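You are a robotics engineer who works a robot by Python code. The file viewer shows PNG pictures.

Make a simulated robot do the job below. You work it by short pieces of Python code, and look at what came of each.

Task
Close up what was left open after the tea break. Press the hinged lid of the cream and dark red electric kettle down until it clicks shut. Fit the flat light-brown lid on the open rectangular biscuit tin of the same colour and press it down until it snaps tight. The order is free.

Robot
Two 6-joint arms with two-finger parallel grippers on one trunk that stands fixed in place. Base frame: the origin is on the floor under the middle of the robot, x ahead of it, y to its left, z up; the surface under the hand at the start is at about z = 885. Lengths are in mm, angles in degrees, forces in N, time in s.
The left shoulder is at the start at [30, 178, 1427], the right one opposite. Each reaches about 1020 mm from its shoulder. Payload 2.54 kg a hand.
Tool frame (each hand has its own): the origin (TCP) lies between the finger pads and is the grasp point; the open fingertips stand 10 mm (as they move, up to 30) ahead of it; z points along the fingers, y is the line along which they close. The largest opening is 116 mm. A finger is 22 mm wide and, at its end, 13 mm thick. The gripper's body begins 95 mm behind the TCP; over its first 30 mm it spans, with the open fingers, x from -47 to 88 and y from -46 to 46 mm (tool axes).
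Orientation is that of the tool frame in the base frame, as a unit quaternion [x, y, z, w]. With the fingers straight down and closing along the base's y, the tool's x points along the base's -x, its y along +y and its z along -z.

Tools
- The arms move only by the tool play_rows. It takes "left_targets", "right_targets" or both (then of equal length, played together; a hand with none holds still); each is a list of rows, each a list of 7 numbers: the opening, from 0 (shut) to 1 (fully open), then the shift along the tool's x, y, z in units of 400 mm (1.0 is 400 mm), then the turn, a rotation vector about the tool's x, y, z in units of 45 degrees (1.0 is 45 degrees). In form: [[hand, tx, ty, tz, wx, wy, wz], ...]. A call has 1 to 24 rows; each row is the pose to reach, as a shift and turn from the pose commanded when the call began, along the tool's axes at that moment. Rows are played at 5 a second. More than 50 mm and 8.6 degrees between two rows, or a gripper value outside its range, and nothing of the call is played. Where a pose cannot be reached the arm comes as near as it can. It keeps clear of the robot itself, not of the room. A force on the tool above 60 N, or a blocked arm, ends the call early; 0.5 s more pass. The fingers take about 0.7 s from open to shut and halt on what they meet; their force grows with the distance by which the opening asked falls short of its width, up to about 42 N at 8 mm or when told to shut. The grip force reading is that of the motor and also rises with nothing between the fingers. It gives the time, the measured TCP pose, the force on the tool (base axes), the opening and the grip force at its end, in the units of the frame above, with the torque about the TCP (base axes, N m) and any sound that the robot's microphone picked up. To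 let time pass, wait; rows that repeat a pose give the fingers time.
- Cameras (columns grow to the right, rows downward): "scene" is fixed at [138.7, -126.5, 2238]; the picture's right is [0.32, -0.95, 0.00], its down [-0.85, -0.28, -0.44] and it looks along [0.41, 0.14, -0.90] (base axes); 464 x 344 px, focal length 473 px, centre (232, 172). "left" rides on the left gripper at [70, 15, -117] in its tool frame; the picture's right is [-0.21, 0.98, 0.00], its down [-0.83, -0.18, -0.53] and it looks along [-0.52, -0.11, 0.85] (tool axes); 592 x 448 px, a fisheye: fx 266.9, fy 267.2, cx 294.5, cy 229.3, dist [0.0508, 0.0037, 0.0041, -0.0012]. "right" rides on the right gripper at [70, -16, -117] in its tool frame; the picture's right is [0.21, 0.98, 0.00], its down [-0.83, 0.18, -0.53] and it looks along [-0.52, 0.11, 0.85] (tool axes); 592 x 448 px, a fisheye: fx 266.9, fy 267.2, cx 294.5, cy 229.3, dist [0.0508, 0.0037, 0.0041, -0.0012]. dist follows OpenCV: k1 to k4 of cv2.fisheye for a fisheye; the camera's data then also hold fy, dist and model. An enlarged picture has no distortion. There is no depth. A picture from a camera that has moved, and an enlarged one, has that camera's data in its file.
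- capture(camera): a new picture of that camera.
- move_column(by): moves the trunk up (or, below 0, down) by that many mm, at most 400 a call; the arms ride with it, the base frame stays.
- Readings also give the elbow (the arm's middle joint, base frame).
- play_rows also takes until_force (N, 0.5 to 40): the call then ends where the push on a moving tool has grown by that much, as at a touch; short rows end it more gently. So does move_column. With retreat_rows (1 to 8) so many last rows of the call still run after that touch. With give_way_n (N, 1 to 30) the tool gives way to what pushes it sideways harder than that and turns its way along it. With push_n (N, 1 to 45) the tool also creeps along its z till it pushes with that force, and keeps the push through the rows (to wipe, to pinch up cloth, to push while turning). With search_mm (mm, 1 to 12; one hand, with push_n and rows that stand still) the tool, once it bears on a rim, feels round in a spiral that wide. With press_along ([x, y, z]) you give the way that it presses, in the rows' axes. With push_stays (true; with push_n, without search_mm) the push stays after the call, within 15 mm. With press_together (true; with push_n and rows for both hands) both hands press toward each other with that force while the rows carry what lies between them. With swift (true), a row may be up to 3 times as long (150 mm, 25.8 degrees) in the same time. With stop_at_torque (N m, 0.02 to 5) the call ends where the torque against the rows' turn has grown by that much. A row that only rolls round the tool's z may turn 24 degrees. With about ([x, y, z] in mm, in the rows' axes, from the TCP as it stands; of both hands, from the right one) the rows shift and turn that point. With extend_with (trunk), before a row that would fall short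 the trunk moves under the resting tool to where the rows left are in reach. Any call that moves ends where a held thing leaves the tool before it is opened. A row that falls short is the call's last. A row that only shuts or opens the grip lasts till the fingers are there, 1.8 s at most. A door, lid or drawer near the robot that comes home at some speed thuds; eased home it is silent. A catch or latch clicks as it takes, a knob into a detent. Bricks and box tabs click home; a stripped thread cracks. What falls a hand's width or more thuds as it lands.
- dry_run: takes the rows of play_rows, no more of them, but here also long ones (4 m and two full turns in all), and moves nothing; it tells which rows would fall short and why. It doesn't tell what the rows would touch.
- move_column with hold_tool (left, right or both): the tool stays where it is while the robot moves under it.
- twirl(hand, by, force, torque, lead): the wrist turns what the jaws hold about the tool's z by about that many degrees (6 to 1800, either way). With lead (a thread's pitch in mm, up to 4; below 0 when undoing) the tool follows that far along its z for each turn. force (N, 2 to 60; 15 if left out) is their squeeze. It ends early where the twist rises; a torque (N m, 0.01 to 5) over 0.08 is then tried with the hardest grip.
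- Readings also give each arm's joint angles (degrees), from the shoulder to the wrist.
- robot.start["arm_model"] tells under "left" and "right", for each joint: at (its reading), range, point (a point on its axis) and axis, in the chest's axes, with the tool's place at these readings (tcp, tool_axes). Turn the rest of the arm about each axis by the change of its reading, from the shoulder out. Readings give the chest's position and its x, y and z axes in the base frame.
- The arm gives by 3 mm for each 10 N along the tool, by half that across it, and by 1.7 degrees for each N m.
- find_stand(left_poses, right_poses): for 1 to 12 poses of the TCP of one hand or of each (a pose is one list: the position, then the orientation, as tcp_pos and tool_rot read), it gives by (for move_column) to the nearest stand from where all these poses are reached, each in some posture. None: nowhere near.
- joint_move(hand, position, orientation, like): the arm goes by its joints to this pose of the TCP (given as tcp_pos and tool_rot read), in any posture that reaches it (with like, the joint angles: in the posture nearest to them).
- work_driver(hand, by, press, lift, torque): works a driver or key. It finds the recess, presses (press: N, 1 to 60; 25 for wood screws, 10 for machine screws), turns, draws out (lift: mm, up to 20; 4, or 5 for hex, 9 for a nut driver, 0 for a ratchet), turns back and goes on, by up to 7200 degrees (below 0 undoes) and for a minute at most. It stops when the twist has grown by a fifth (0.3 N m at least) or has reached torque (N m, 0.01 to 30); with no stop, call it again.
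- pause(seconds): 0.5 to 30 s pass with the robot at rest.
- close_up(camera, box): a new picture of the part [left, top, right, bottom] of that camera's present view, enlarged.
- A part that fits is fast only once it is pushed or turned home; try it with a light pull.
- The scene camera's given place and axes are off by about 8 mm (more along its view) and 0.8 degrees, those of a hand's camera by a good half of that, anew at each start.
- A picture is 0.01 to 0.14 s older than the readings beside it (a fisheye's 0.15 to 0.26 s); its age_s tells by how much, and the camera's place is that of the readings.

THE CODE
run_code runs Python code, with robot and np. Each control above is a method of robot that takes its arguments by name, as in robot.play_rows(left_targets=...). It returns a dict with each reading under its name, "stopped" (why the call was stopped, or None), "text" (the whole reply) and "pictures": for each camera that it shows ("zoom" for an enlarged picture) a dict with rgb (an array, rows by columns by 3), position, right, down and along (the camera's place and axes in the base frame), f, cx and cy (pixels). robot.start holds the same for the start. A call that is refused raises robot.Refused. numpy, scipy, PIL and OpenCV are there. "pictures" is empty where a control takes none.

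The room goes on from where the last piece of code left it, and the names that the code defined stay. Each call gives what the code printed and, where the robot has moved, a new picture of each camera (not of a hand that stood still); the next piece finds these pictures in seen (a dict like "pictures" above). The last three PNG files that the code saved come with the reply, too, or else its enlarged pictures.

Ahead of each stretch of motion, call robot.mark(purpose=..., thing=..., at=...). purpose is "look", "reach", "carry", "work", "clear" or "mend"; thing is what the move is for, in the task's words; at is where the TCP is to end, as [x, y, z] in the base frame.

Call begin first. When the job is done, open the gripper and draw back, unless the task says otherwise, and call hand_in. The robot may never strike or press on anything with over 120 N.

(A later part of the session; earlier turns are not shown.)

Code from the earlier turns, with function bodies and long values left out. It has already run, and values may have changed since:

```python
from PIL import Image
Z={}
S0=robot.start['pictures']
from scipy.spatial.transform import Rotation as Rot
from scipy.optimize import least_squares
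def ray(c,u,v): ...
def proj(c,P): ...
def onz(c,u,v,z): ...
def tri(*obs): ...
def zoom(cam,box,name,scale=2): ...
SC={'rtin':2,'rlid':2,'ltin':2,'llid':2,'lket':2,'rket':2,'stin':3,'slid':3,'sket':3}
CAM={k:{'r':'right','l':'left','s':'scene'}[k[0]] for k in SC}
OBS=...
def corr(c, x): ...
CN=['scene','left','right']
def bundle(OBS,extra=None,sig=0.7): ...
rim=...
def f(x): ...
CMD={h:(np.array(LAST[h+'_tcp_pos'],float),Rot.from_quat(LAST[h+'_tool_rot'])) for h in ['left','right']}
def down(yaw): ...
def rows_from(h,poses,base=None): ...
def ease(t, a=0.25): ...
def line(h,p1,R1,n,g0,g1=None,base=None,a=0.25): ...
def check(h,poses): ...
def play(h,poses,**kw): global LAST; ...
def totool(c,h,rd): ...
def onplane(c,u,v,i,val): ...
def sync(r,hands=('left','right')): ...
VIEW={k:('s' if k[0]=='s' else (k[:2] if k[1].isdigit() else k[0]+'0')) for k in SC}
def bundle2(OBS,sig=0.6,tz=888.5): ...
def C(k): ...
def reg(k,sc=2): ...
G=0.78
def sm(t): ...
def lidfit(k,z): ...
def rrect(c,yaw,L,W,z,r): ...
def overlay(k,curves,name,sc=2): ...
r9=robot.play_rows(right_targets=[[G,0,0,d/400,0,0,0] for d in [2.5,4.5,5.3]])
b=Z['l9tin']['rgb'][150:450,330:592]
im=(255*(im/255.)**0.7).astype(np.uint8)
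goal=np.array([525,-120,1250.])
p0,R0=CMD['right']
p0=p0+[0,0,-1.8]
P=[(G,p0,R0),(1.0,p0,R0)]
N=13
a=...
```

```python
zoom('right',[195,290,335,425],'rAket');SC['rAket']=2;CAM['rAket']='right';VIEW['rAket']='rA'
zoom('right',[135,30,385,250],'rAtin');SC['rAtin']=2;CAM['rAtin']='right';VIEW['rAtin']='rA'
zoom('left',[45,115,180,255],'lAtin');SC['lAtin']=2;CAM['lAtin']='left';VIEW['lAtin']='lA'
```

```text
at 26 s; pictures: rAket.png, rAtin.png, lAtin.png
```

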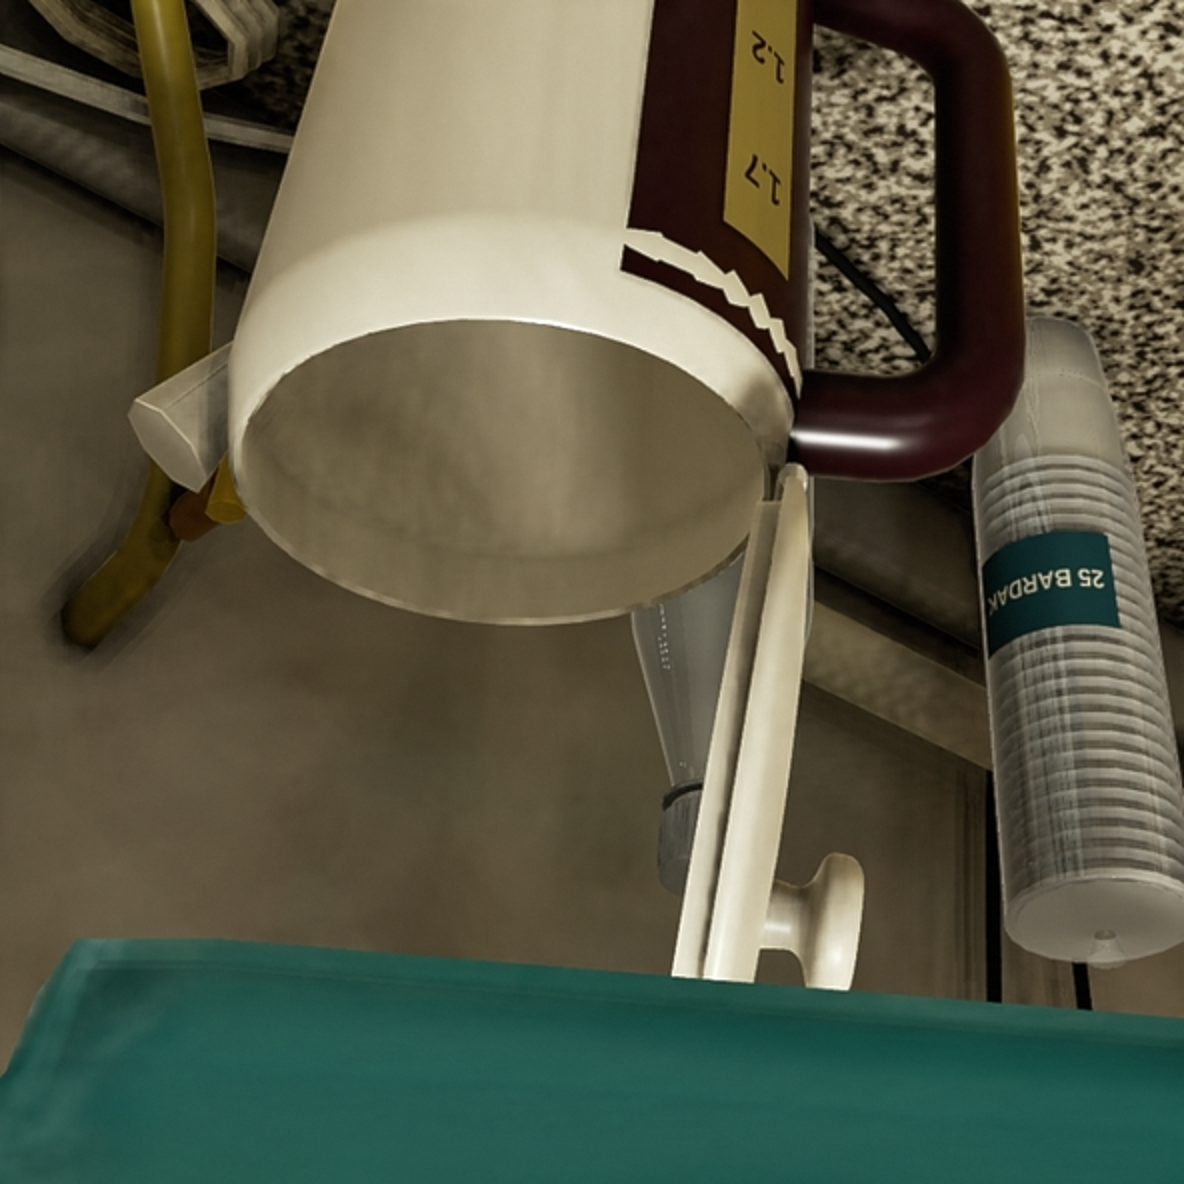

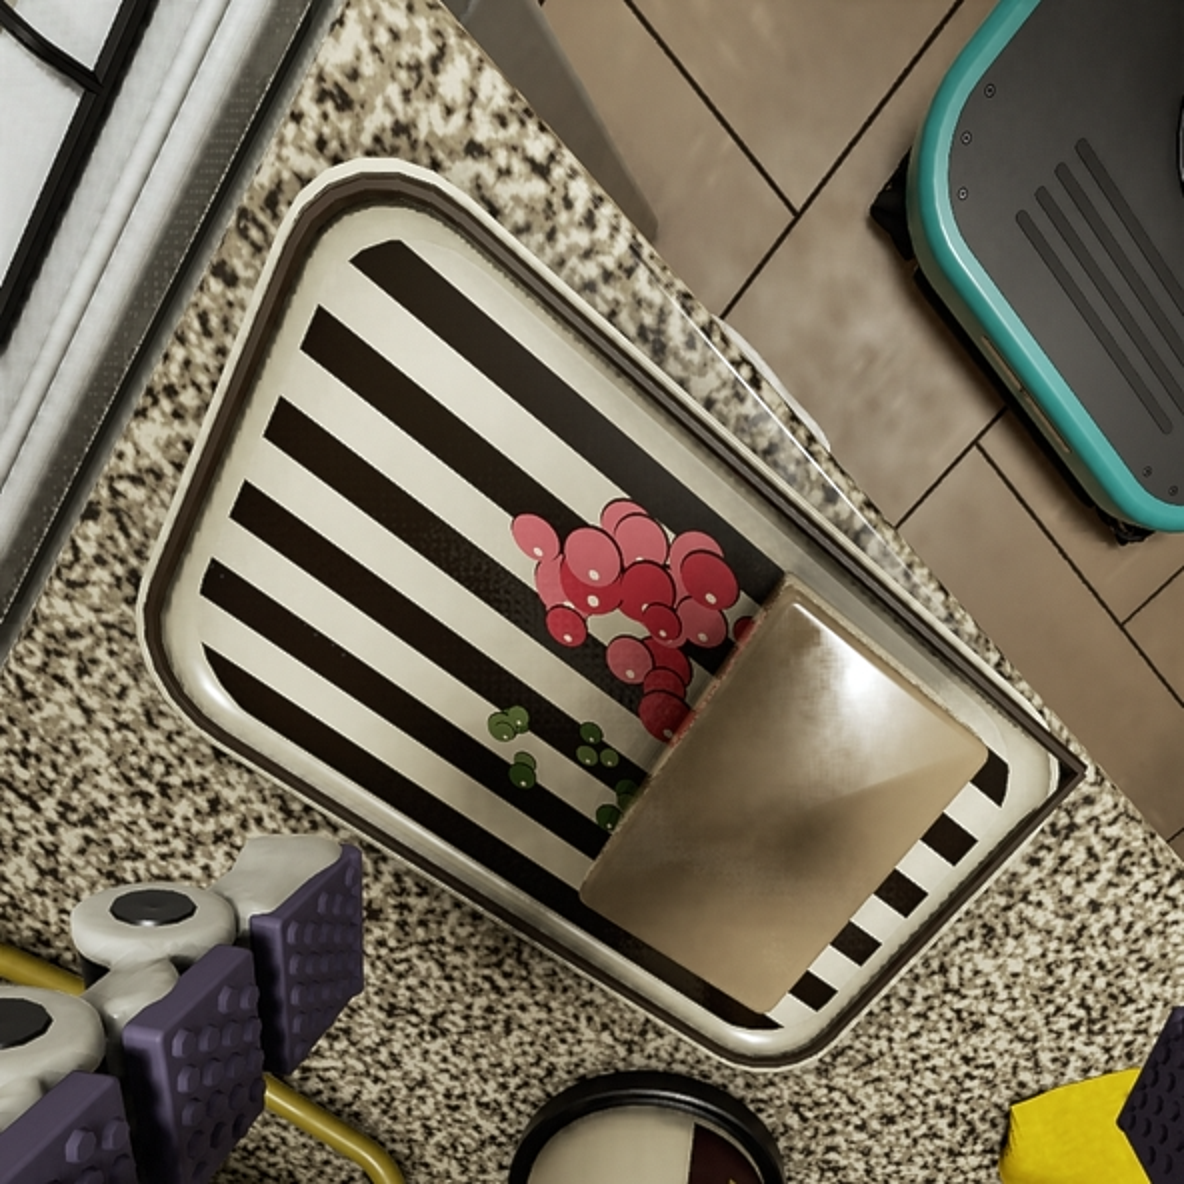

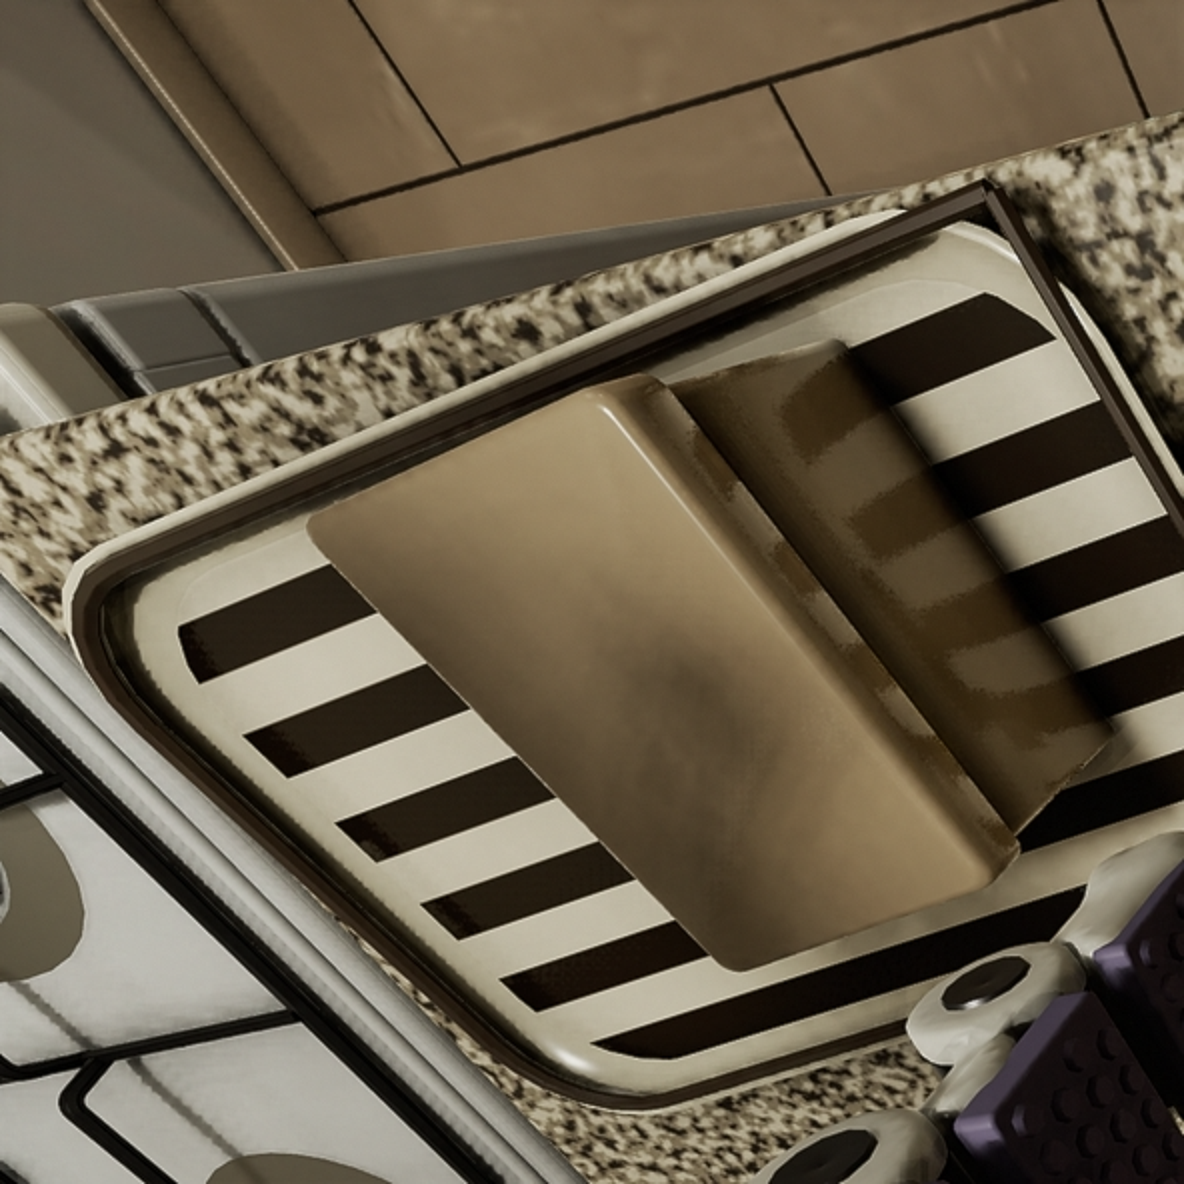

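```python
add={'t_R1f':[('rAtin',349,261),('lAtin',198,684)],'t_R1n':[('rAtin',401,240),('lAtin',177,627)],'t_R2n':[('rAtin',319,304),('lAtin',243,735)],'t_R2f':[('rAtin',300,347),('lAtin',288,778)],'t_R3n':[('rAtin',280,396),('lAtin',335,824)],'t_R4n':[('rAtin',245,479),('lAtin',420,904)],'t_R6n':[('rAtin',202,641),('lAtin',591,1044)],
't_g1':[('rAtin',711,598)],'t_g3':[('rAtin',524,782)],'t_L1f':[('rAtin',1001,807),('lAtin',1054,339)],'t_L2n':[('rAtin',978,841)],'t_L4f':[('rAtin',861,966)],
'k_band':[('rAket',620,270)],'k_y1':[('rAket',789,279)],'k_y2':[('rAket',724,220)],'k_knob':[('rAket',858,925)],'k_spout':[('rAket',167,445)]}
for n in add: OBS[n]=OBS[n]+add[n]
s,PT,XV=bundle2(OBS);X=dict(zip(CN,s.x[:18].reshape(3,6)))
for n in PT:
    if n.startswith('k_'): print(n,PT[n])
print('tin foot shift',onz(C('lAtin'),838/2,340/2,890)-onz(C('l4tin'),818/2,347/2,890))
rim2=rim+[('rAket',480,319),('rAket',300,365),('rAket',240,470),('rAket',350,592),('rAket',530,625),('rAket',700,585),('rAket',700,380),('rAket',768,465)]
def f(x): return [np.linalg.norm(onz(C(k),u/SC[k],v/SC[k],x[2])[:2]-x[:2])-x[3] for k,u,v in rim2]
r=least_squares(f,[810,60,1120,65]);KC=r.x;print('rim',KC,np.abs(r.fun).max())
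H=(PT['k_h1']+PT['k_h2'])/2
fw=PT['k_spout']-H;fw[2]=0;fw/=np.linalg.norm(fw);ax=np.array([-fw[1],fw[0],0]);UP=np.array([0,0,1.])
print('H',H,'fw',fw,np.degrees(np.arctan2(fw[1],fw[0])),'centre',(KC[:3]-H)@fw,(KC[:3]-H)@ax)
def side(k,u,v,lat=0):
    o,d=ray(C(k),u/SC[k],v/SC[k]);t=(lat-(o-H)@ax)/(d@ax);q=o+d*t-H;return np.array([q@fw,q[2]])
for nm,u,v,lat in [('knob top lo',860,870,0),('knob top hi',852,985,0),('knob foot',768,930,0),('lid top',755,980,0),('lid top low',800,690,0),('lid underside',674,975,-60),('handle top',880,480,0),('handle back',1025,370,0),('spout',200,488,0)]:
    print(nm,side('rAket',u,v,lat))
for n in ['k_knob','k_c1']: print(n,(PT[n]-H)@fw,(PT[n]-H)@ax,(PT[n]-H)[2])
S0c={'scene':corr(S0['scene'],X['scene']),'right':corr(S0['right'],XV['r0']),'left':corr(S0['left'],XV['l0'])}
for z in [1385,1390,1395,1400]:
    print(z,onz(C('sket'),260/3,0,z),onz(C('sket'),1392/3,313/3,z),onz(S0c['scene'],438/3,215/3,z), onz(S0c['right'],170,383,z),onz(S0c['right'],400,401,z))
```

```text
cost 64.0947479288494 max 2.3871618007003312 tray z 890.5182549979505
[[ 7.02 -1.31 -2.99 -0.06  1.19 -0.22]
 [ 1.21 -0.5  -0.05 -0.56  0.11  0.11]
 [ 0.1  -1.31  3.08 -0.16  0.33  0.09]]
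['l0', 'l1', 'l4', 'lA', 'r0', 'r1', 'r2', 'r3', 'r4', 'rA']
[[ 0.2   0.14  0.41 -0.01  0.06 -0.05]
 [-0.5  -0.11 -0.24  0.04 -0.    0.06]
 [-0.05 -0.28  0.07  0.    0.04 -0.01]
 [ 0.43  0.21 -0.25 -0.07 -0.09  0.  ]
 [ 0.19  0.12 -0.33 -0.01  0.02 -0.18]
 [-0.95  0.35  0.75  0.04 -0.06  0.05]
 [ 1.58  0.05 -0.98  0.    0.06  0.03]
 [-0.31 -0.56  0.23  0.02  0.06 -0.03]
 [-0.28 -0.35  0.05  0.05 -0.    0.  ]
 [ 0.02  0.28  0.34 -0.13 -0.04  0.11]]
k_band [ 755.17   39.1  1105.58]
k_y1 [ 754.76   90.99 1082.42]
k_y2 [ 748.51   63.47 1082.68]
k_h1 [ 765.94  107.78 1123.36]
k_h2 [ 788.76  125.67 1122.58]
k_knob [ 769.41  126.02 1208.83]
k_c1 [ 756.28   74.84 1239.  ]
k_spout [ 872.33   -3.78 1114.55]
tin foot shift [-0.56  6.87  0.  ]
rim [ 822.79   61.52 1119.08   64.42] 1.3282356870981573
H [ 777.35  116.73 1122.97] fw [ 0.62 -0.79  0.  ] -51.75590256004945 centre 71.48479263757926 1.5101770834641124
knob top lo [-13.41  75.21]
knob top hi [-11.46  95.05]
knob foot [ 5.45 86.35]
lid top [ 7.8  94.79]
lid top low [-0.54 40.66]
lid underside [ 25.62 115.41]
handle top [-19.97  -9.17]
handle back [-59.65 -41.66]
spout [142.89   1.72]
k_knob -12.20703662352949 -0.4841123872195708 85.86206234687961
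k_c1 19.85693022745768 -42.471211577831156 116.02574403715562
1385 [ 718.34  120.15 1385.  ] [ 719.68  -80.53 1385.  ] [ 716.12  238.48 1385.  ] [ 730.69 -323.15 1385.  ] [ 725.55  -86.89 1385.  ]
1390 [ 714.97  118.67 1390.  ] [ 716.3   -80.83 1390.  ] [ 712.76  236.31 1390.  ] [ 718.24 -320.08 1390.  ] [ 713.34  -95.22 1390.  ]
1395 [ 711.59  117.19 1395.  ] [ 712.92  -81.14 1395.  ] [ 709.4   234.14 1395.  ] [ 705.78 -317.   1395.  ] [ 701.13 -103.56 1395.  ]
1400 [ 708.22  115.71 1400.  ] [ 709.54  -81.45 1400.  ] [ 706.05  231.97 1400.  ] [ 693.33 -313.93 1400.  ] [ 688.93 -111.9  1400.  ]
at 26 s; pictures: none, as the robot has not moved
```

```python
def ktool(phi):
    c,s_=np.cos(np.radians(phi)),np.sin(np.radians(phi))
    z=c*fw-s_*UP;x=-s_*fw-c*UP
    return Rot.from_matrix(np.stack([x,np.cross(z,x),z],1))
EDGE=np.array([10,0,29.])
def kpose(th,b=25.2,a=85,phi=None):
    phi=np.interp(th,[0,81],[33,18]) if phi is None else phi
    c,s_=np.cos(np.radians(th)),np.sin(np.radians(th))
    K=H+(a*c-b*s_)*fw+(a*s_+b*c)*UP+0.5*ax
    R=ktool(phi);return K-R.apply(EDGE),R
CMD['left']=(np.array([557.5,242.6,1208.9]),Rot.from_quat([0,1,0.001,-0.001]))
pre=kpose(81,b=25.2+20)
PA=line('left',pre[0],pre[1],15,1.0,0.0,a=0.25)
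PA=[(max(0,1-(i+1)/9),p,R) for i,(g,p,R) in enumerate(PA)]
print(pre[0],check('left',PA))
arc=[(0,)+kpose(t) for t in [81,60,40,20,0]]
for g,p,R in PA[::2]+arc:
    print(p,'wrist',p+R.apply([0,0,-245]),'body low',p+R.apply([88,0,-95]),'tip',p+R.apply([0,0,30]))
print(robot.dry_run(left_targets=rows_from('left',PA+arc))['text'])
```

```text
[ 743.18  160.89 1232.47] [18.2  7.7]
[ 559.7   241.63 1209.18] wrist [ 556.81  242.8  1454.16] body low [ 470.59  242.89 1303.13] tip [ 560.06  241.49 1179.18]
[ 577.31  233.88 1211.41] wrist [ 548.01  249.4  1454.16] body low [ 478.91  246.86 1294.59] tip [ 580.89  231.98 1181.69]
[ 609.08  219.9  1215.45] wrist [ 536.46  265.33 1444.99] body low [ 499.45  253.82 1275.45] tip [ 617.97  214.34 1187.34]
[ 642.09  205.38 1219.64] wrist [ 532.96  285.49 1423.84] body low [ 528.96  259.5  1251.93] tip [ 655.45  195.57 1194.63]
[ 675.1   190.85 1223.82] wrist [ 540.71  306.87 1392.66] body low [ 567.04  262.17 1226.67] tip [ 691.55  176.65 1203.15]
[ 708.11  176.33 1228.01] wrist [ 561.54  326.89 1354.  ] body low [ 613.33  260.58 1201.8 ] tip [ 726.05  157.89 1212.59]
[ 734.38  164.77 1231.35] wrist [ 588.06  340.19 1319.92] body low [ 655.41  255.65 1183.68] tip [ 752.29  143.29 1220.5 ]
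[ 743.18  160.89 1232.47] wrist [ 598.94  343.89 1308.17] body low [ 670.42  253.21 1178.13] tip [ 760.84  138.48 1223.2 ]
[ 755.41  145.38 1229.34] wrist [ 611.17  328.38 1305.05] body low [ 682.64  237.7  1175.  ] tip [ 773.07  122.97 1220.07]
[ 776.19  119.01 1229.27] wrist [ 635.47  297.55 1320.61] body low [ 701.32  214.01 1183.03] tip [ 793.42   97.14 1218.09]
[ 794.51   95.77 1218.46] wrist [ 657.73  269.31 1324.29] body low [ 717.94  192.92 1180.13] tip [ 811.25   74.52 1205.5 ]
[ 809.22   77.1  1198.63] wrist [ 676.96  244.91 1318.52] body low [ 731.28  175.98 1168.37] tip [ 825.42   56.55 1183.95]
[ 818.67   65.11 1172.35] wrist [ 691.48  226.48 1305.79] body low [ 739.69  165.32 1150.29] tip [ 834.25   45.35 1156.01]
every row is in reach
at 26 s; pictures: scene
```

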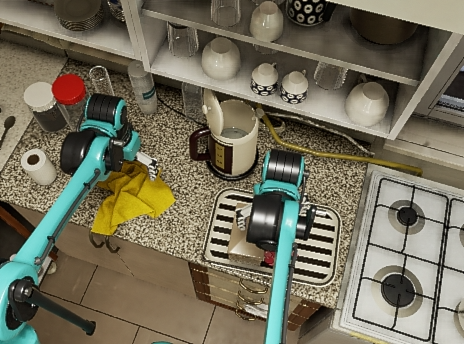

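```python
robot.mark(purpose='reach',thing='hinged lid of the kettle',at=[float(v) for v in pre[0]])
k1=play('left',PA)
zoom('right',[195,290,335,425],'rBket');SC['rBket']=2;CAM['rBket']='right';VIEW['rBket']='rB'
zoom('scene',[150,70,270,160],'sB',3)
zoom('left',[190,110,400,320],'lB');SC['lB']=2;CAM['lB']='left';VIEW['lB']='lB'
```

```text
time: 29.9
left_tcp_pos: [742.7, 160.7, 1234.8]
left_tool_rot: [0.353, 0.728, -0.257, 0.528]
left_wrist_force: [-0.1, -0.2, 0.0]
left_torque: [0.0, 0.02, 0.02]
left_width: 0.0
left_gripper_force: 33.8
left_joint angles: [16.2, 44.0, 0.0, 131.9, 70.7, 69.2, -83.0]
left_elbow: [267.6, 246.5, 1532.1]
right_tcp_pos: [525.3, -119.2, 1248.4]
right_tool_rot: [-0.275, 0.961, 0.0, 0.0]
right_wrist_force: [0.3, -0.3, 0.3]
right_torque: [0.01, -0.04, 0.01]
right_width: 115.6
right_gripper_force: 0.0
right_joint angles: [-6.8, 15.1, 0.0, 111.9, 0.0, 89.8, -25.1]
right_elbow: [121.7, -166.7, 1617.5]
left joints allow a turn about the tool's z of: [90.0, -250.0]
trunk travel left (down, up): [-325.0, 215.0]
chest position: [3.4, 0.4, 1276.2]
chest axes: [[1.0, 0.0, -0.0032], [0.0, 1.0, -0.0005], [0.0032, 0.0005, 1.0]]
at 30 s; pictures: scene, left, rBket.png, sB.png, lB.png
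```

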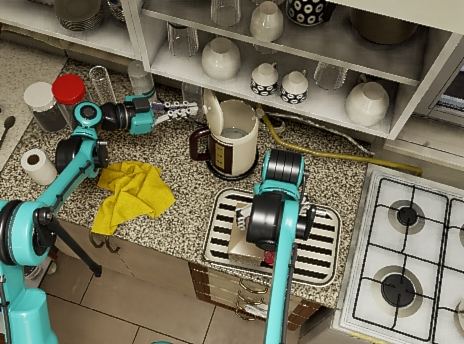

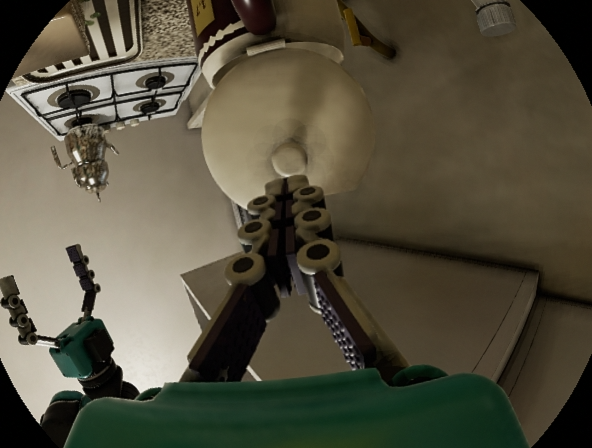

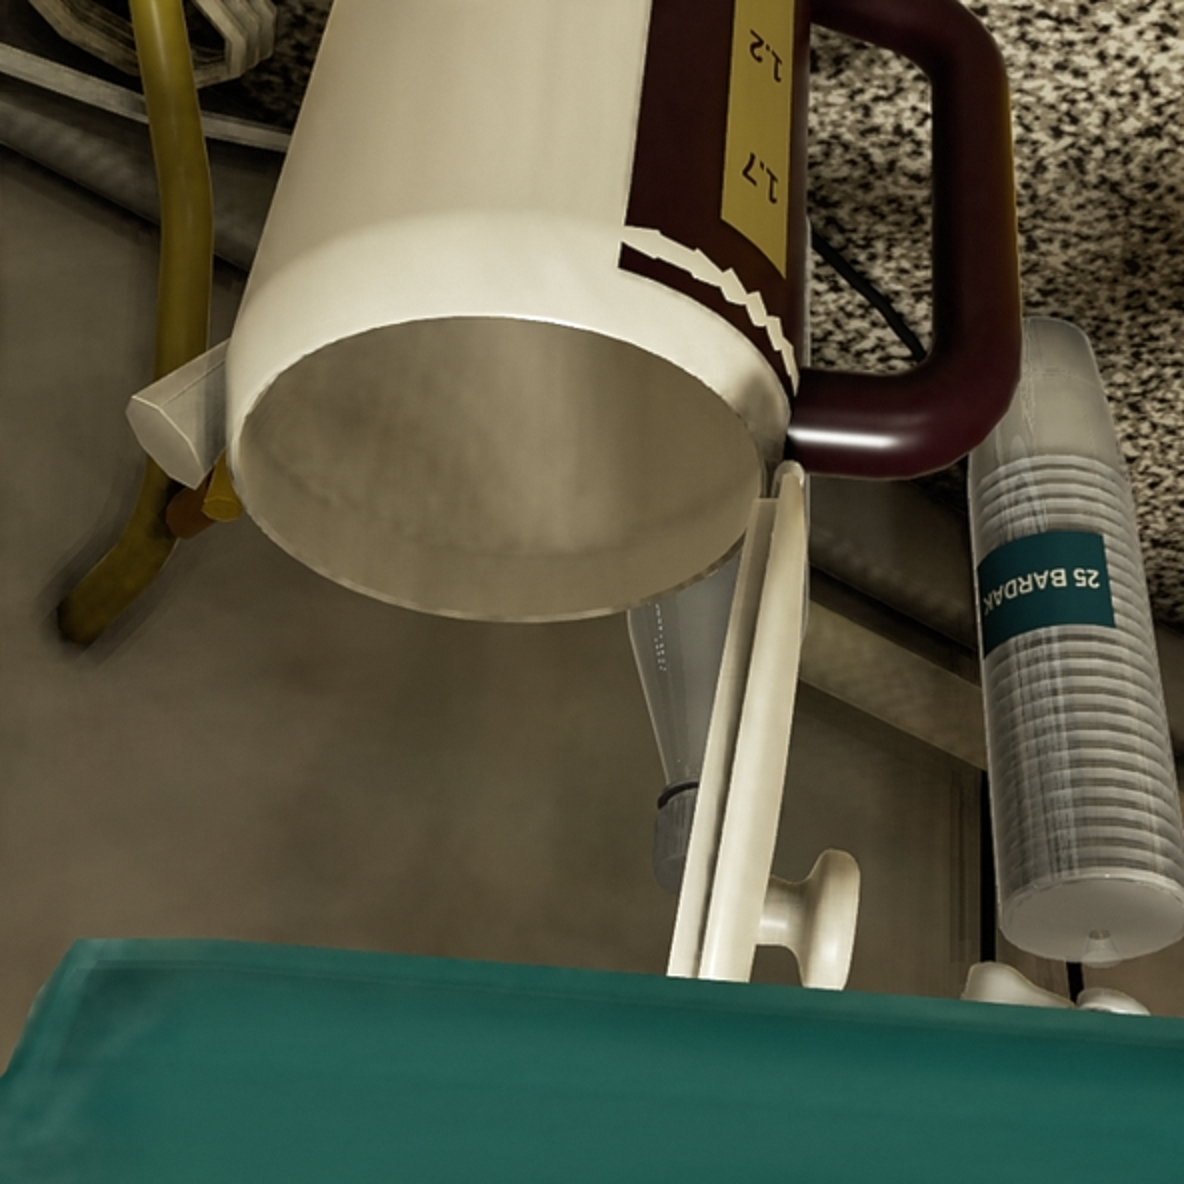

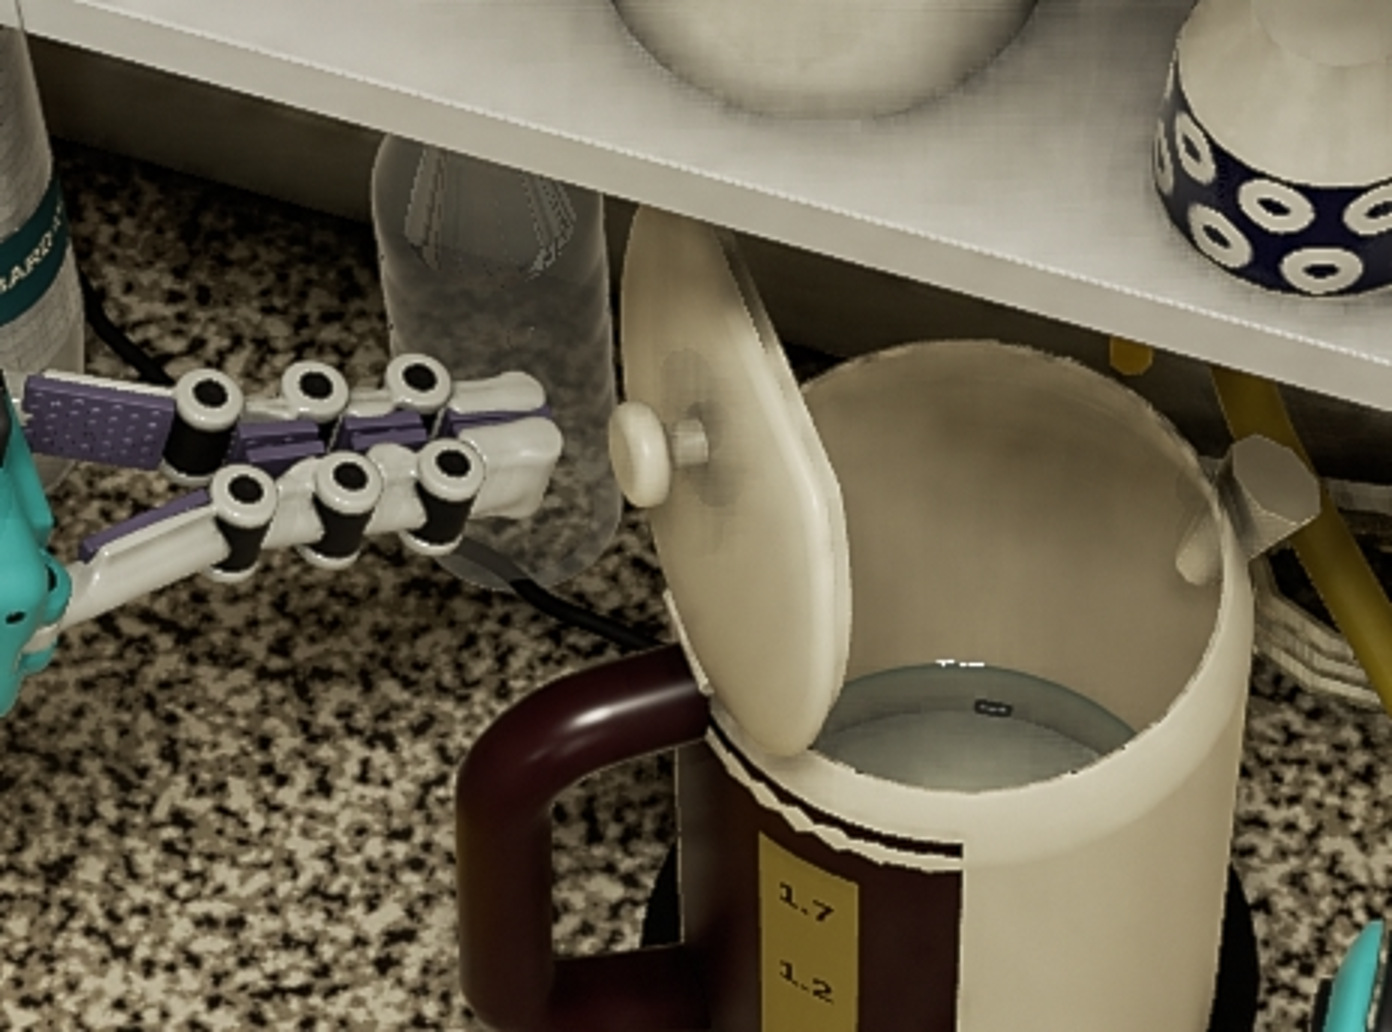

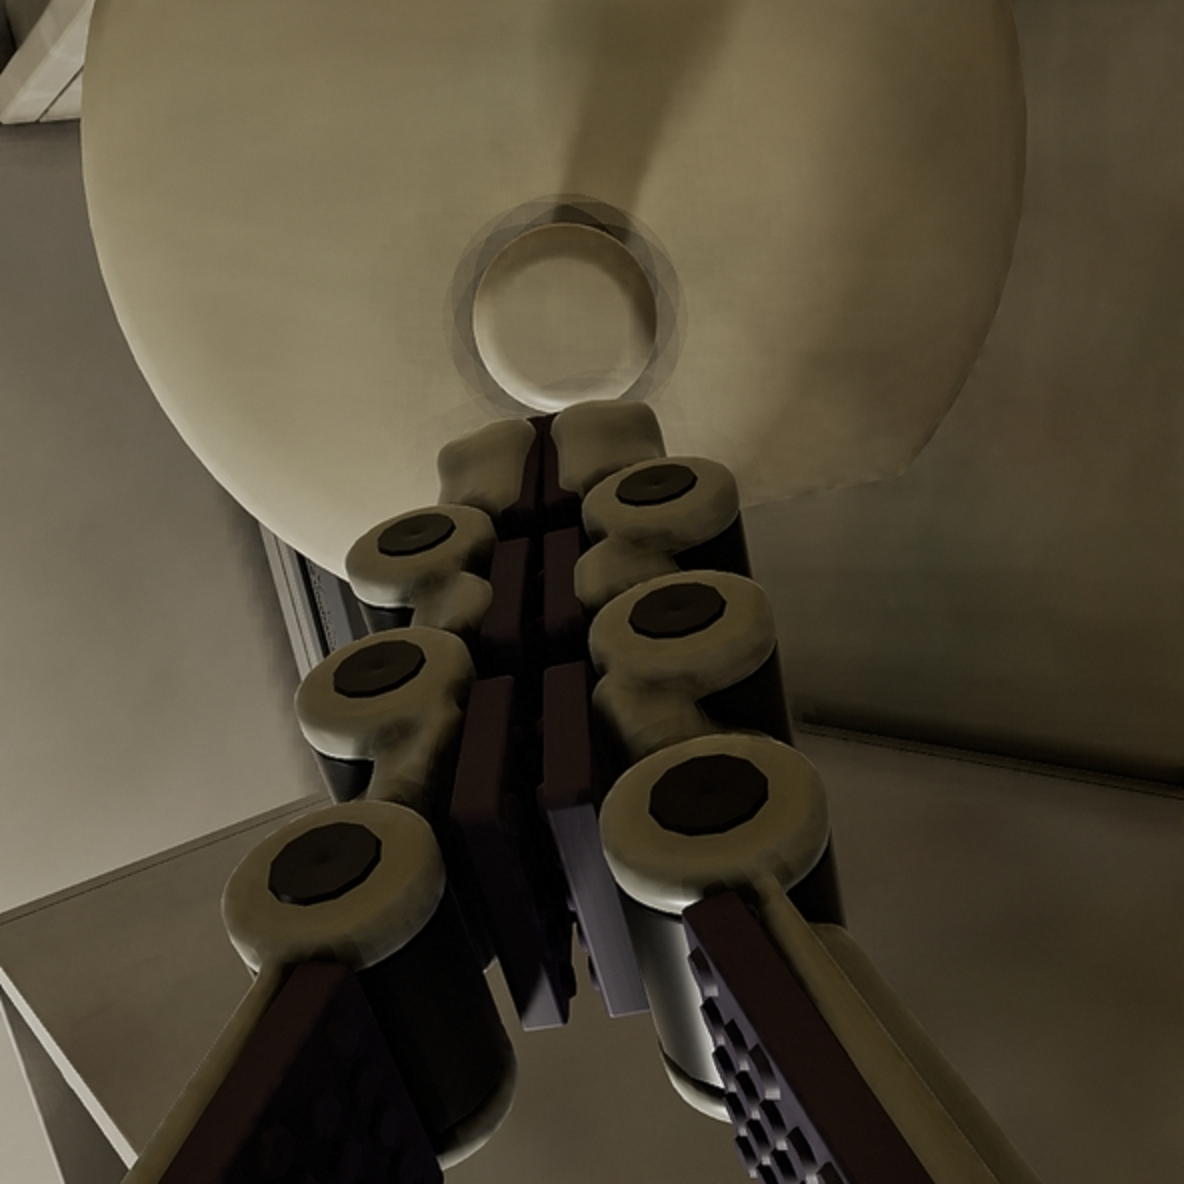

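```python
ctl=totool(C('lB'),'left',k1)
print('tip edge in tool',onplane(ctl,541/2,418/2,0,10),onplane(ctl,541/2,418/2,0,11))
pk=np.array(k1['left_tcp_pos']);Rk=Rot.from_quat(k1['left_tool_rot'])
kt=Rk.inv().apply(PT['k_knob']-pk);print('knob in tool (model)',kt,'seen',onplane(ctl,565/2,318/2,2,kt[2]+3))
XV['rB']=XV['rA'];Zb=dict(Z['rAket']);Zb['rgb']=Z['rBket']['rgb'];Z['rB2']=Zb;SC['rB2']=2;CAM['rB2']='right';VIEW['rB2']='rA'
for lat in [0,-12]: print(side('rB2',972+4,965+2,lat))
q=pk+Rk.apply(EDGE)-H;print('model edge',q@fw,q[2],q@ax)
q=CMD['left'][0]+CMD['left'][1].apply(EDGE)-H;print('cmd edge',q@fw,q[2],q@ax)
print(np.degrees((CMD['left'][1].inv()*Rk).as_rotvec()))
```

```text
tip edge in tool [10.   -2.12 40.79] [11.   -1.8  38.19]
knob in tool (model) [11.12 -0.42 49.67] seen [17.81  2.55 52.67]
[-36.54  91.34]
[-34.43  95.62]
model edge -31.509229230614583 93.33490761354415 -0.038098452158844914
cmd edge -31.346583466480574 91.02434677040515 0.5000000000000165
[ 0.06  0.06 -0.07]
at 30 s; pictures: none, as the robot has not moved
```

```python
EDGE=np.array([10,0,26.])
CMD['left']=(np.array([742.9,160.8,1234.2]),CMD['left'][1])
def kp(th,b=25.2):
    p,R=kpose(th,b=b);return p+2.0*ax,R
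ths=list(np.linspace(78,-6,20))
P=[(0,)+kp(81,38),(0,)+kp(81,29)]+[(0,)+kp(t) for t in ths]
print(check('left',P),kp(0)[0])
robot.mark(purpose='work',thing='hinged lid of the kettle',at=[float(v) for v in kp(0)[0]])
k2=play('left',P,until_force=5)
zoom('right',[195,290,335,425],'rCket');SC['rCket']=2;CAM['rCket']='right';VIEW['rCket']='rA'
zoom('scene',[165,80,285,170],'sC',3)
```

```text
[11.   0.8] [ 821.8    64.37 1170.72]
time: 36.9
left_tcp_pos: [821.1, 63.0, 1171.3]
left_tool_rot: [0.383, 0.789, -0.212, 0.432]
left_wrist_force: [0.8, 0.0, 1.7]
left_torque: [0.03, -0.02, -0.01]
left_width: 0.0
left_gripper_force: 35.9
left_joint angles: [4.1, 54.3, 0.0, 123.0, 52.6, 61.7, -70.1]
left_elbow: [313.8, 201.6, 1484.9]
right_tcp_pos: [525.4, -119.7, 1248.3]
right_tool_rot: [-0.275, 0.961, 0.0, 0.0]
right_wrist_force: [-0.2, -0.2, -0.4]
right_torque: [0.01, 0.01, 0.0]
right_width: 115.6
right_gripper_force: 0.1
right_joint angles: [-6.7, 15.1, 0.0, 111.9, 0.0, 89.8, -25.1]
right_elbow: [121.7, -166.7, 1617.5]
left joints allow a turn about the tool's z of: [100.0, -240.0]
trunk travel left (down, up): [-325.0, 215.0]
chest position: [4.0, 0.2, 1276.1]
chest axes: [[1.0, 0.0, -0.0034], [0.0, 1.0, -0.0002], [0.0034, 0.0002, 1.0]]
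heard: click
stopped in row 22 (left hand): the force on the tool changed by as much as was asked; the commanded pose now lies on the row's line, as far along as the tool got
at 37 s; pictures: scene, left, rCket.png, sC.png
```

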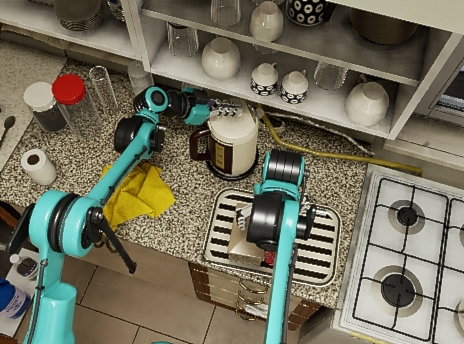

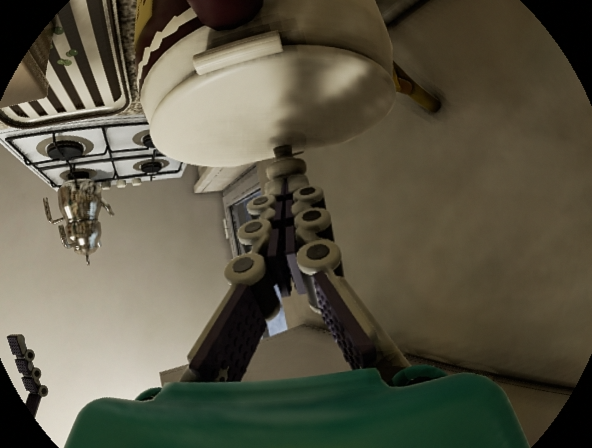

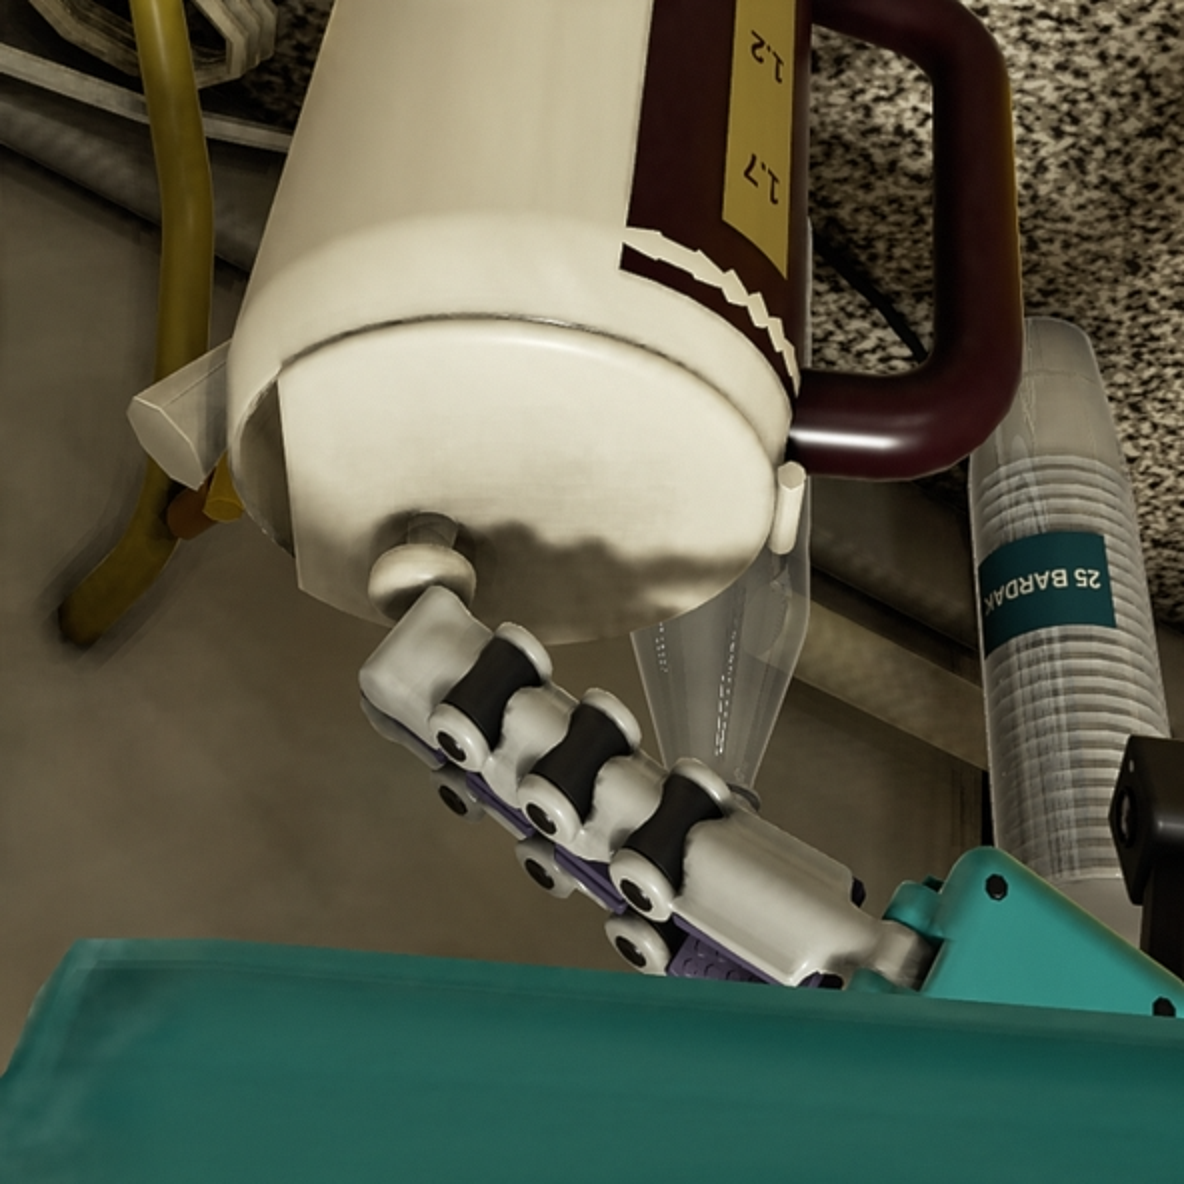

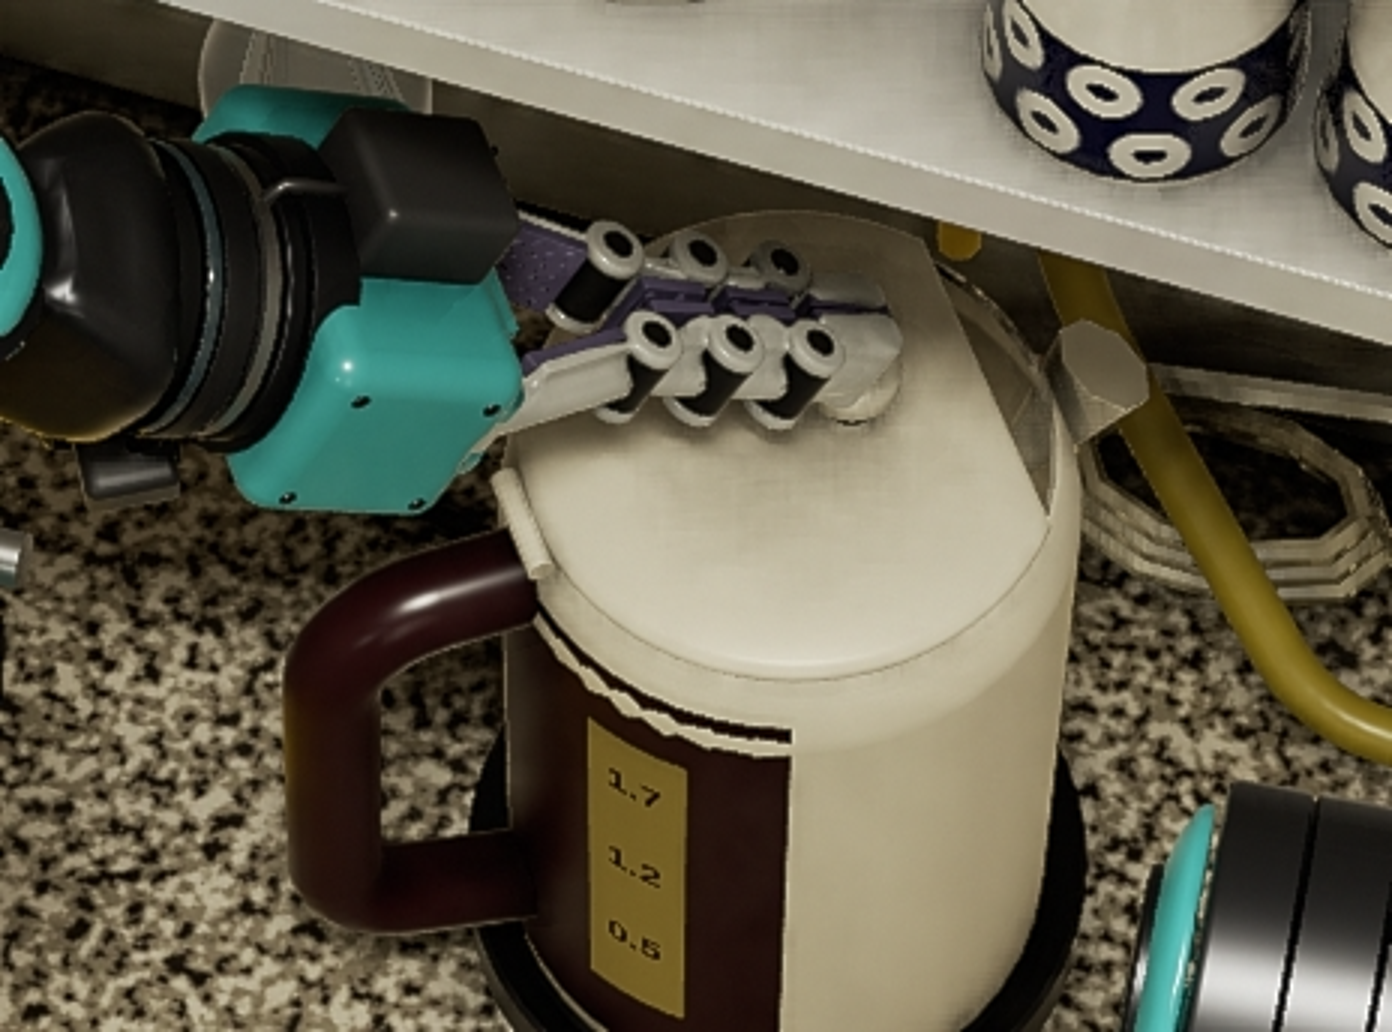

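```python
p0,R0=CMD['left'];goal=p0-fw*190+UP*65
robot.mark(purpose='clear',thing='hinged lid of the kettle',at=[float(v) for v in goal])
N=11;P=[]
for i in range(1,N+1):
    P.append((float(np.clip((i-2)/6,0,1)),p0-fw*190*sm((i-0.7)/(N-0.7))+UP*65*(1-(1-ease(i/N,0.2))**2),R0))
print(check('left',P),[ (p+R.apply([0,0,-245])).round() for g,p,R in P[::2]])
d=robot.dry_run(left_targets=rows_from('left',P))['text'];print(d)
if 'would fall short' not in d: k3=play('left',P)
zoom('right',[195,290,335,425],'rDket')
zoom('scene',[175,85,295,185],'sD',3)
zoom('right',[225,90,375,240],'rDtin')
```

```text
[28.4  0. ] [array([ 694.,  226., 1306.]), array([ 679.,  245., 1328.]), array([ 650.,  282., 1348.]), array([ 616.,  325., 1361.]), array([ 588.,  360., 1367.]), array([ 576.,  375., 1368.])]
every row is in reach
time: 39.5
left_tcp_pos: [704.2, 212.9, 1237.4]
left_tool_rot: [0.382, 0.791, -0.208, 0.43]
left_wrist_force: [-0.9, -0.5, 0.6]
left_torque: [0.0, -0.02, 0.0]
left_width: 115.9
left_gripper_force: 0.0
left_joint angles: [19.7, 36.2, 0.0, 125.2, 55.7, 74.3, -79.7]
left_elbow: [225.1, 251.8, 1565.1]
right_tcp_pos: [525.6, -119.0, 1248.3]
right_tool_rot: [-0.275, 0.961, 0.0, 0.0]
right_wrist_force: [0.8, -0.1, 1.3]
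right_torque: [-0.03, 0.0, -0.02]
right_width: 115.6
right_gripper_force: 0.0
right_joint angles: [-6.7, 15.1, 0.0, 111.9, 0.0, 89.8, -25.1]
right_elbow: [123.3, -169.0, 1619.8]
left joints allow a turn about the tool's z of: [90.0, -250.0]
trunk travel left (down, up): [-325.0, 215.0]
chest position: [3.7, 1.7, 1275.7]
chest axes: [[1.0, 0.0, -0.0032], [0.0, 1.0, -0.0007], [0.0032, 0.0007, 1.0]]
at 39 s; pictures: scene, left, rDket.png, sD.png, rDtin.png
```

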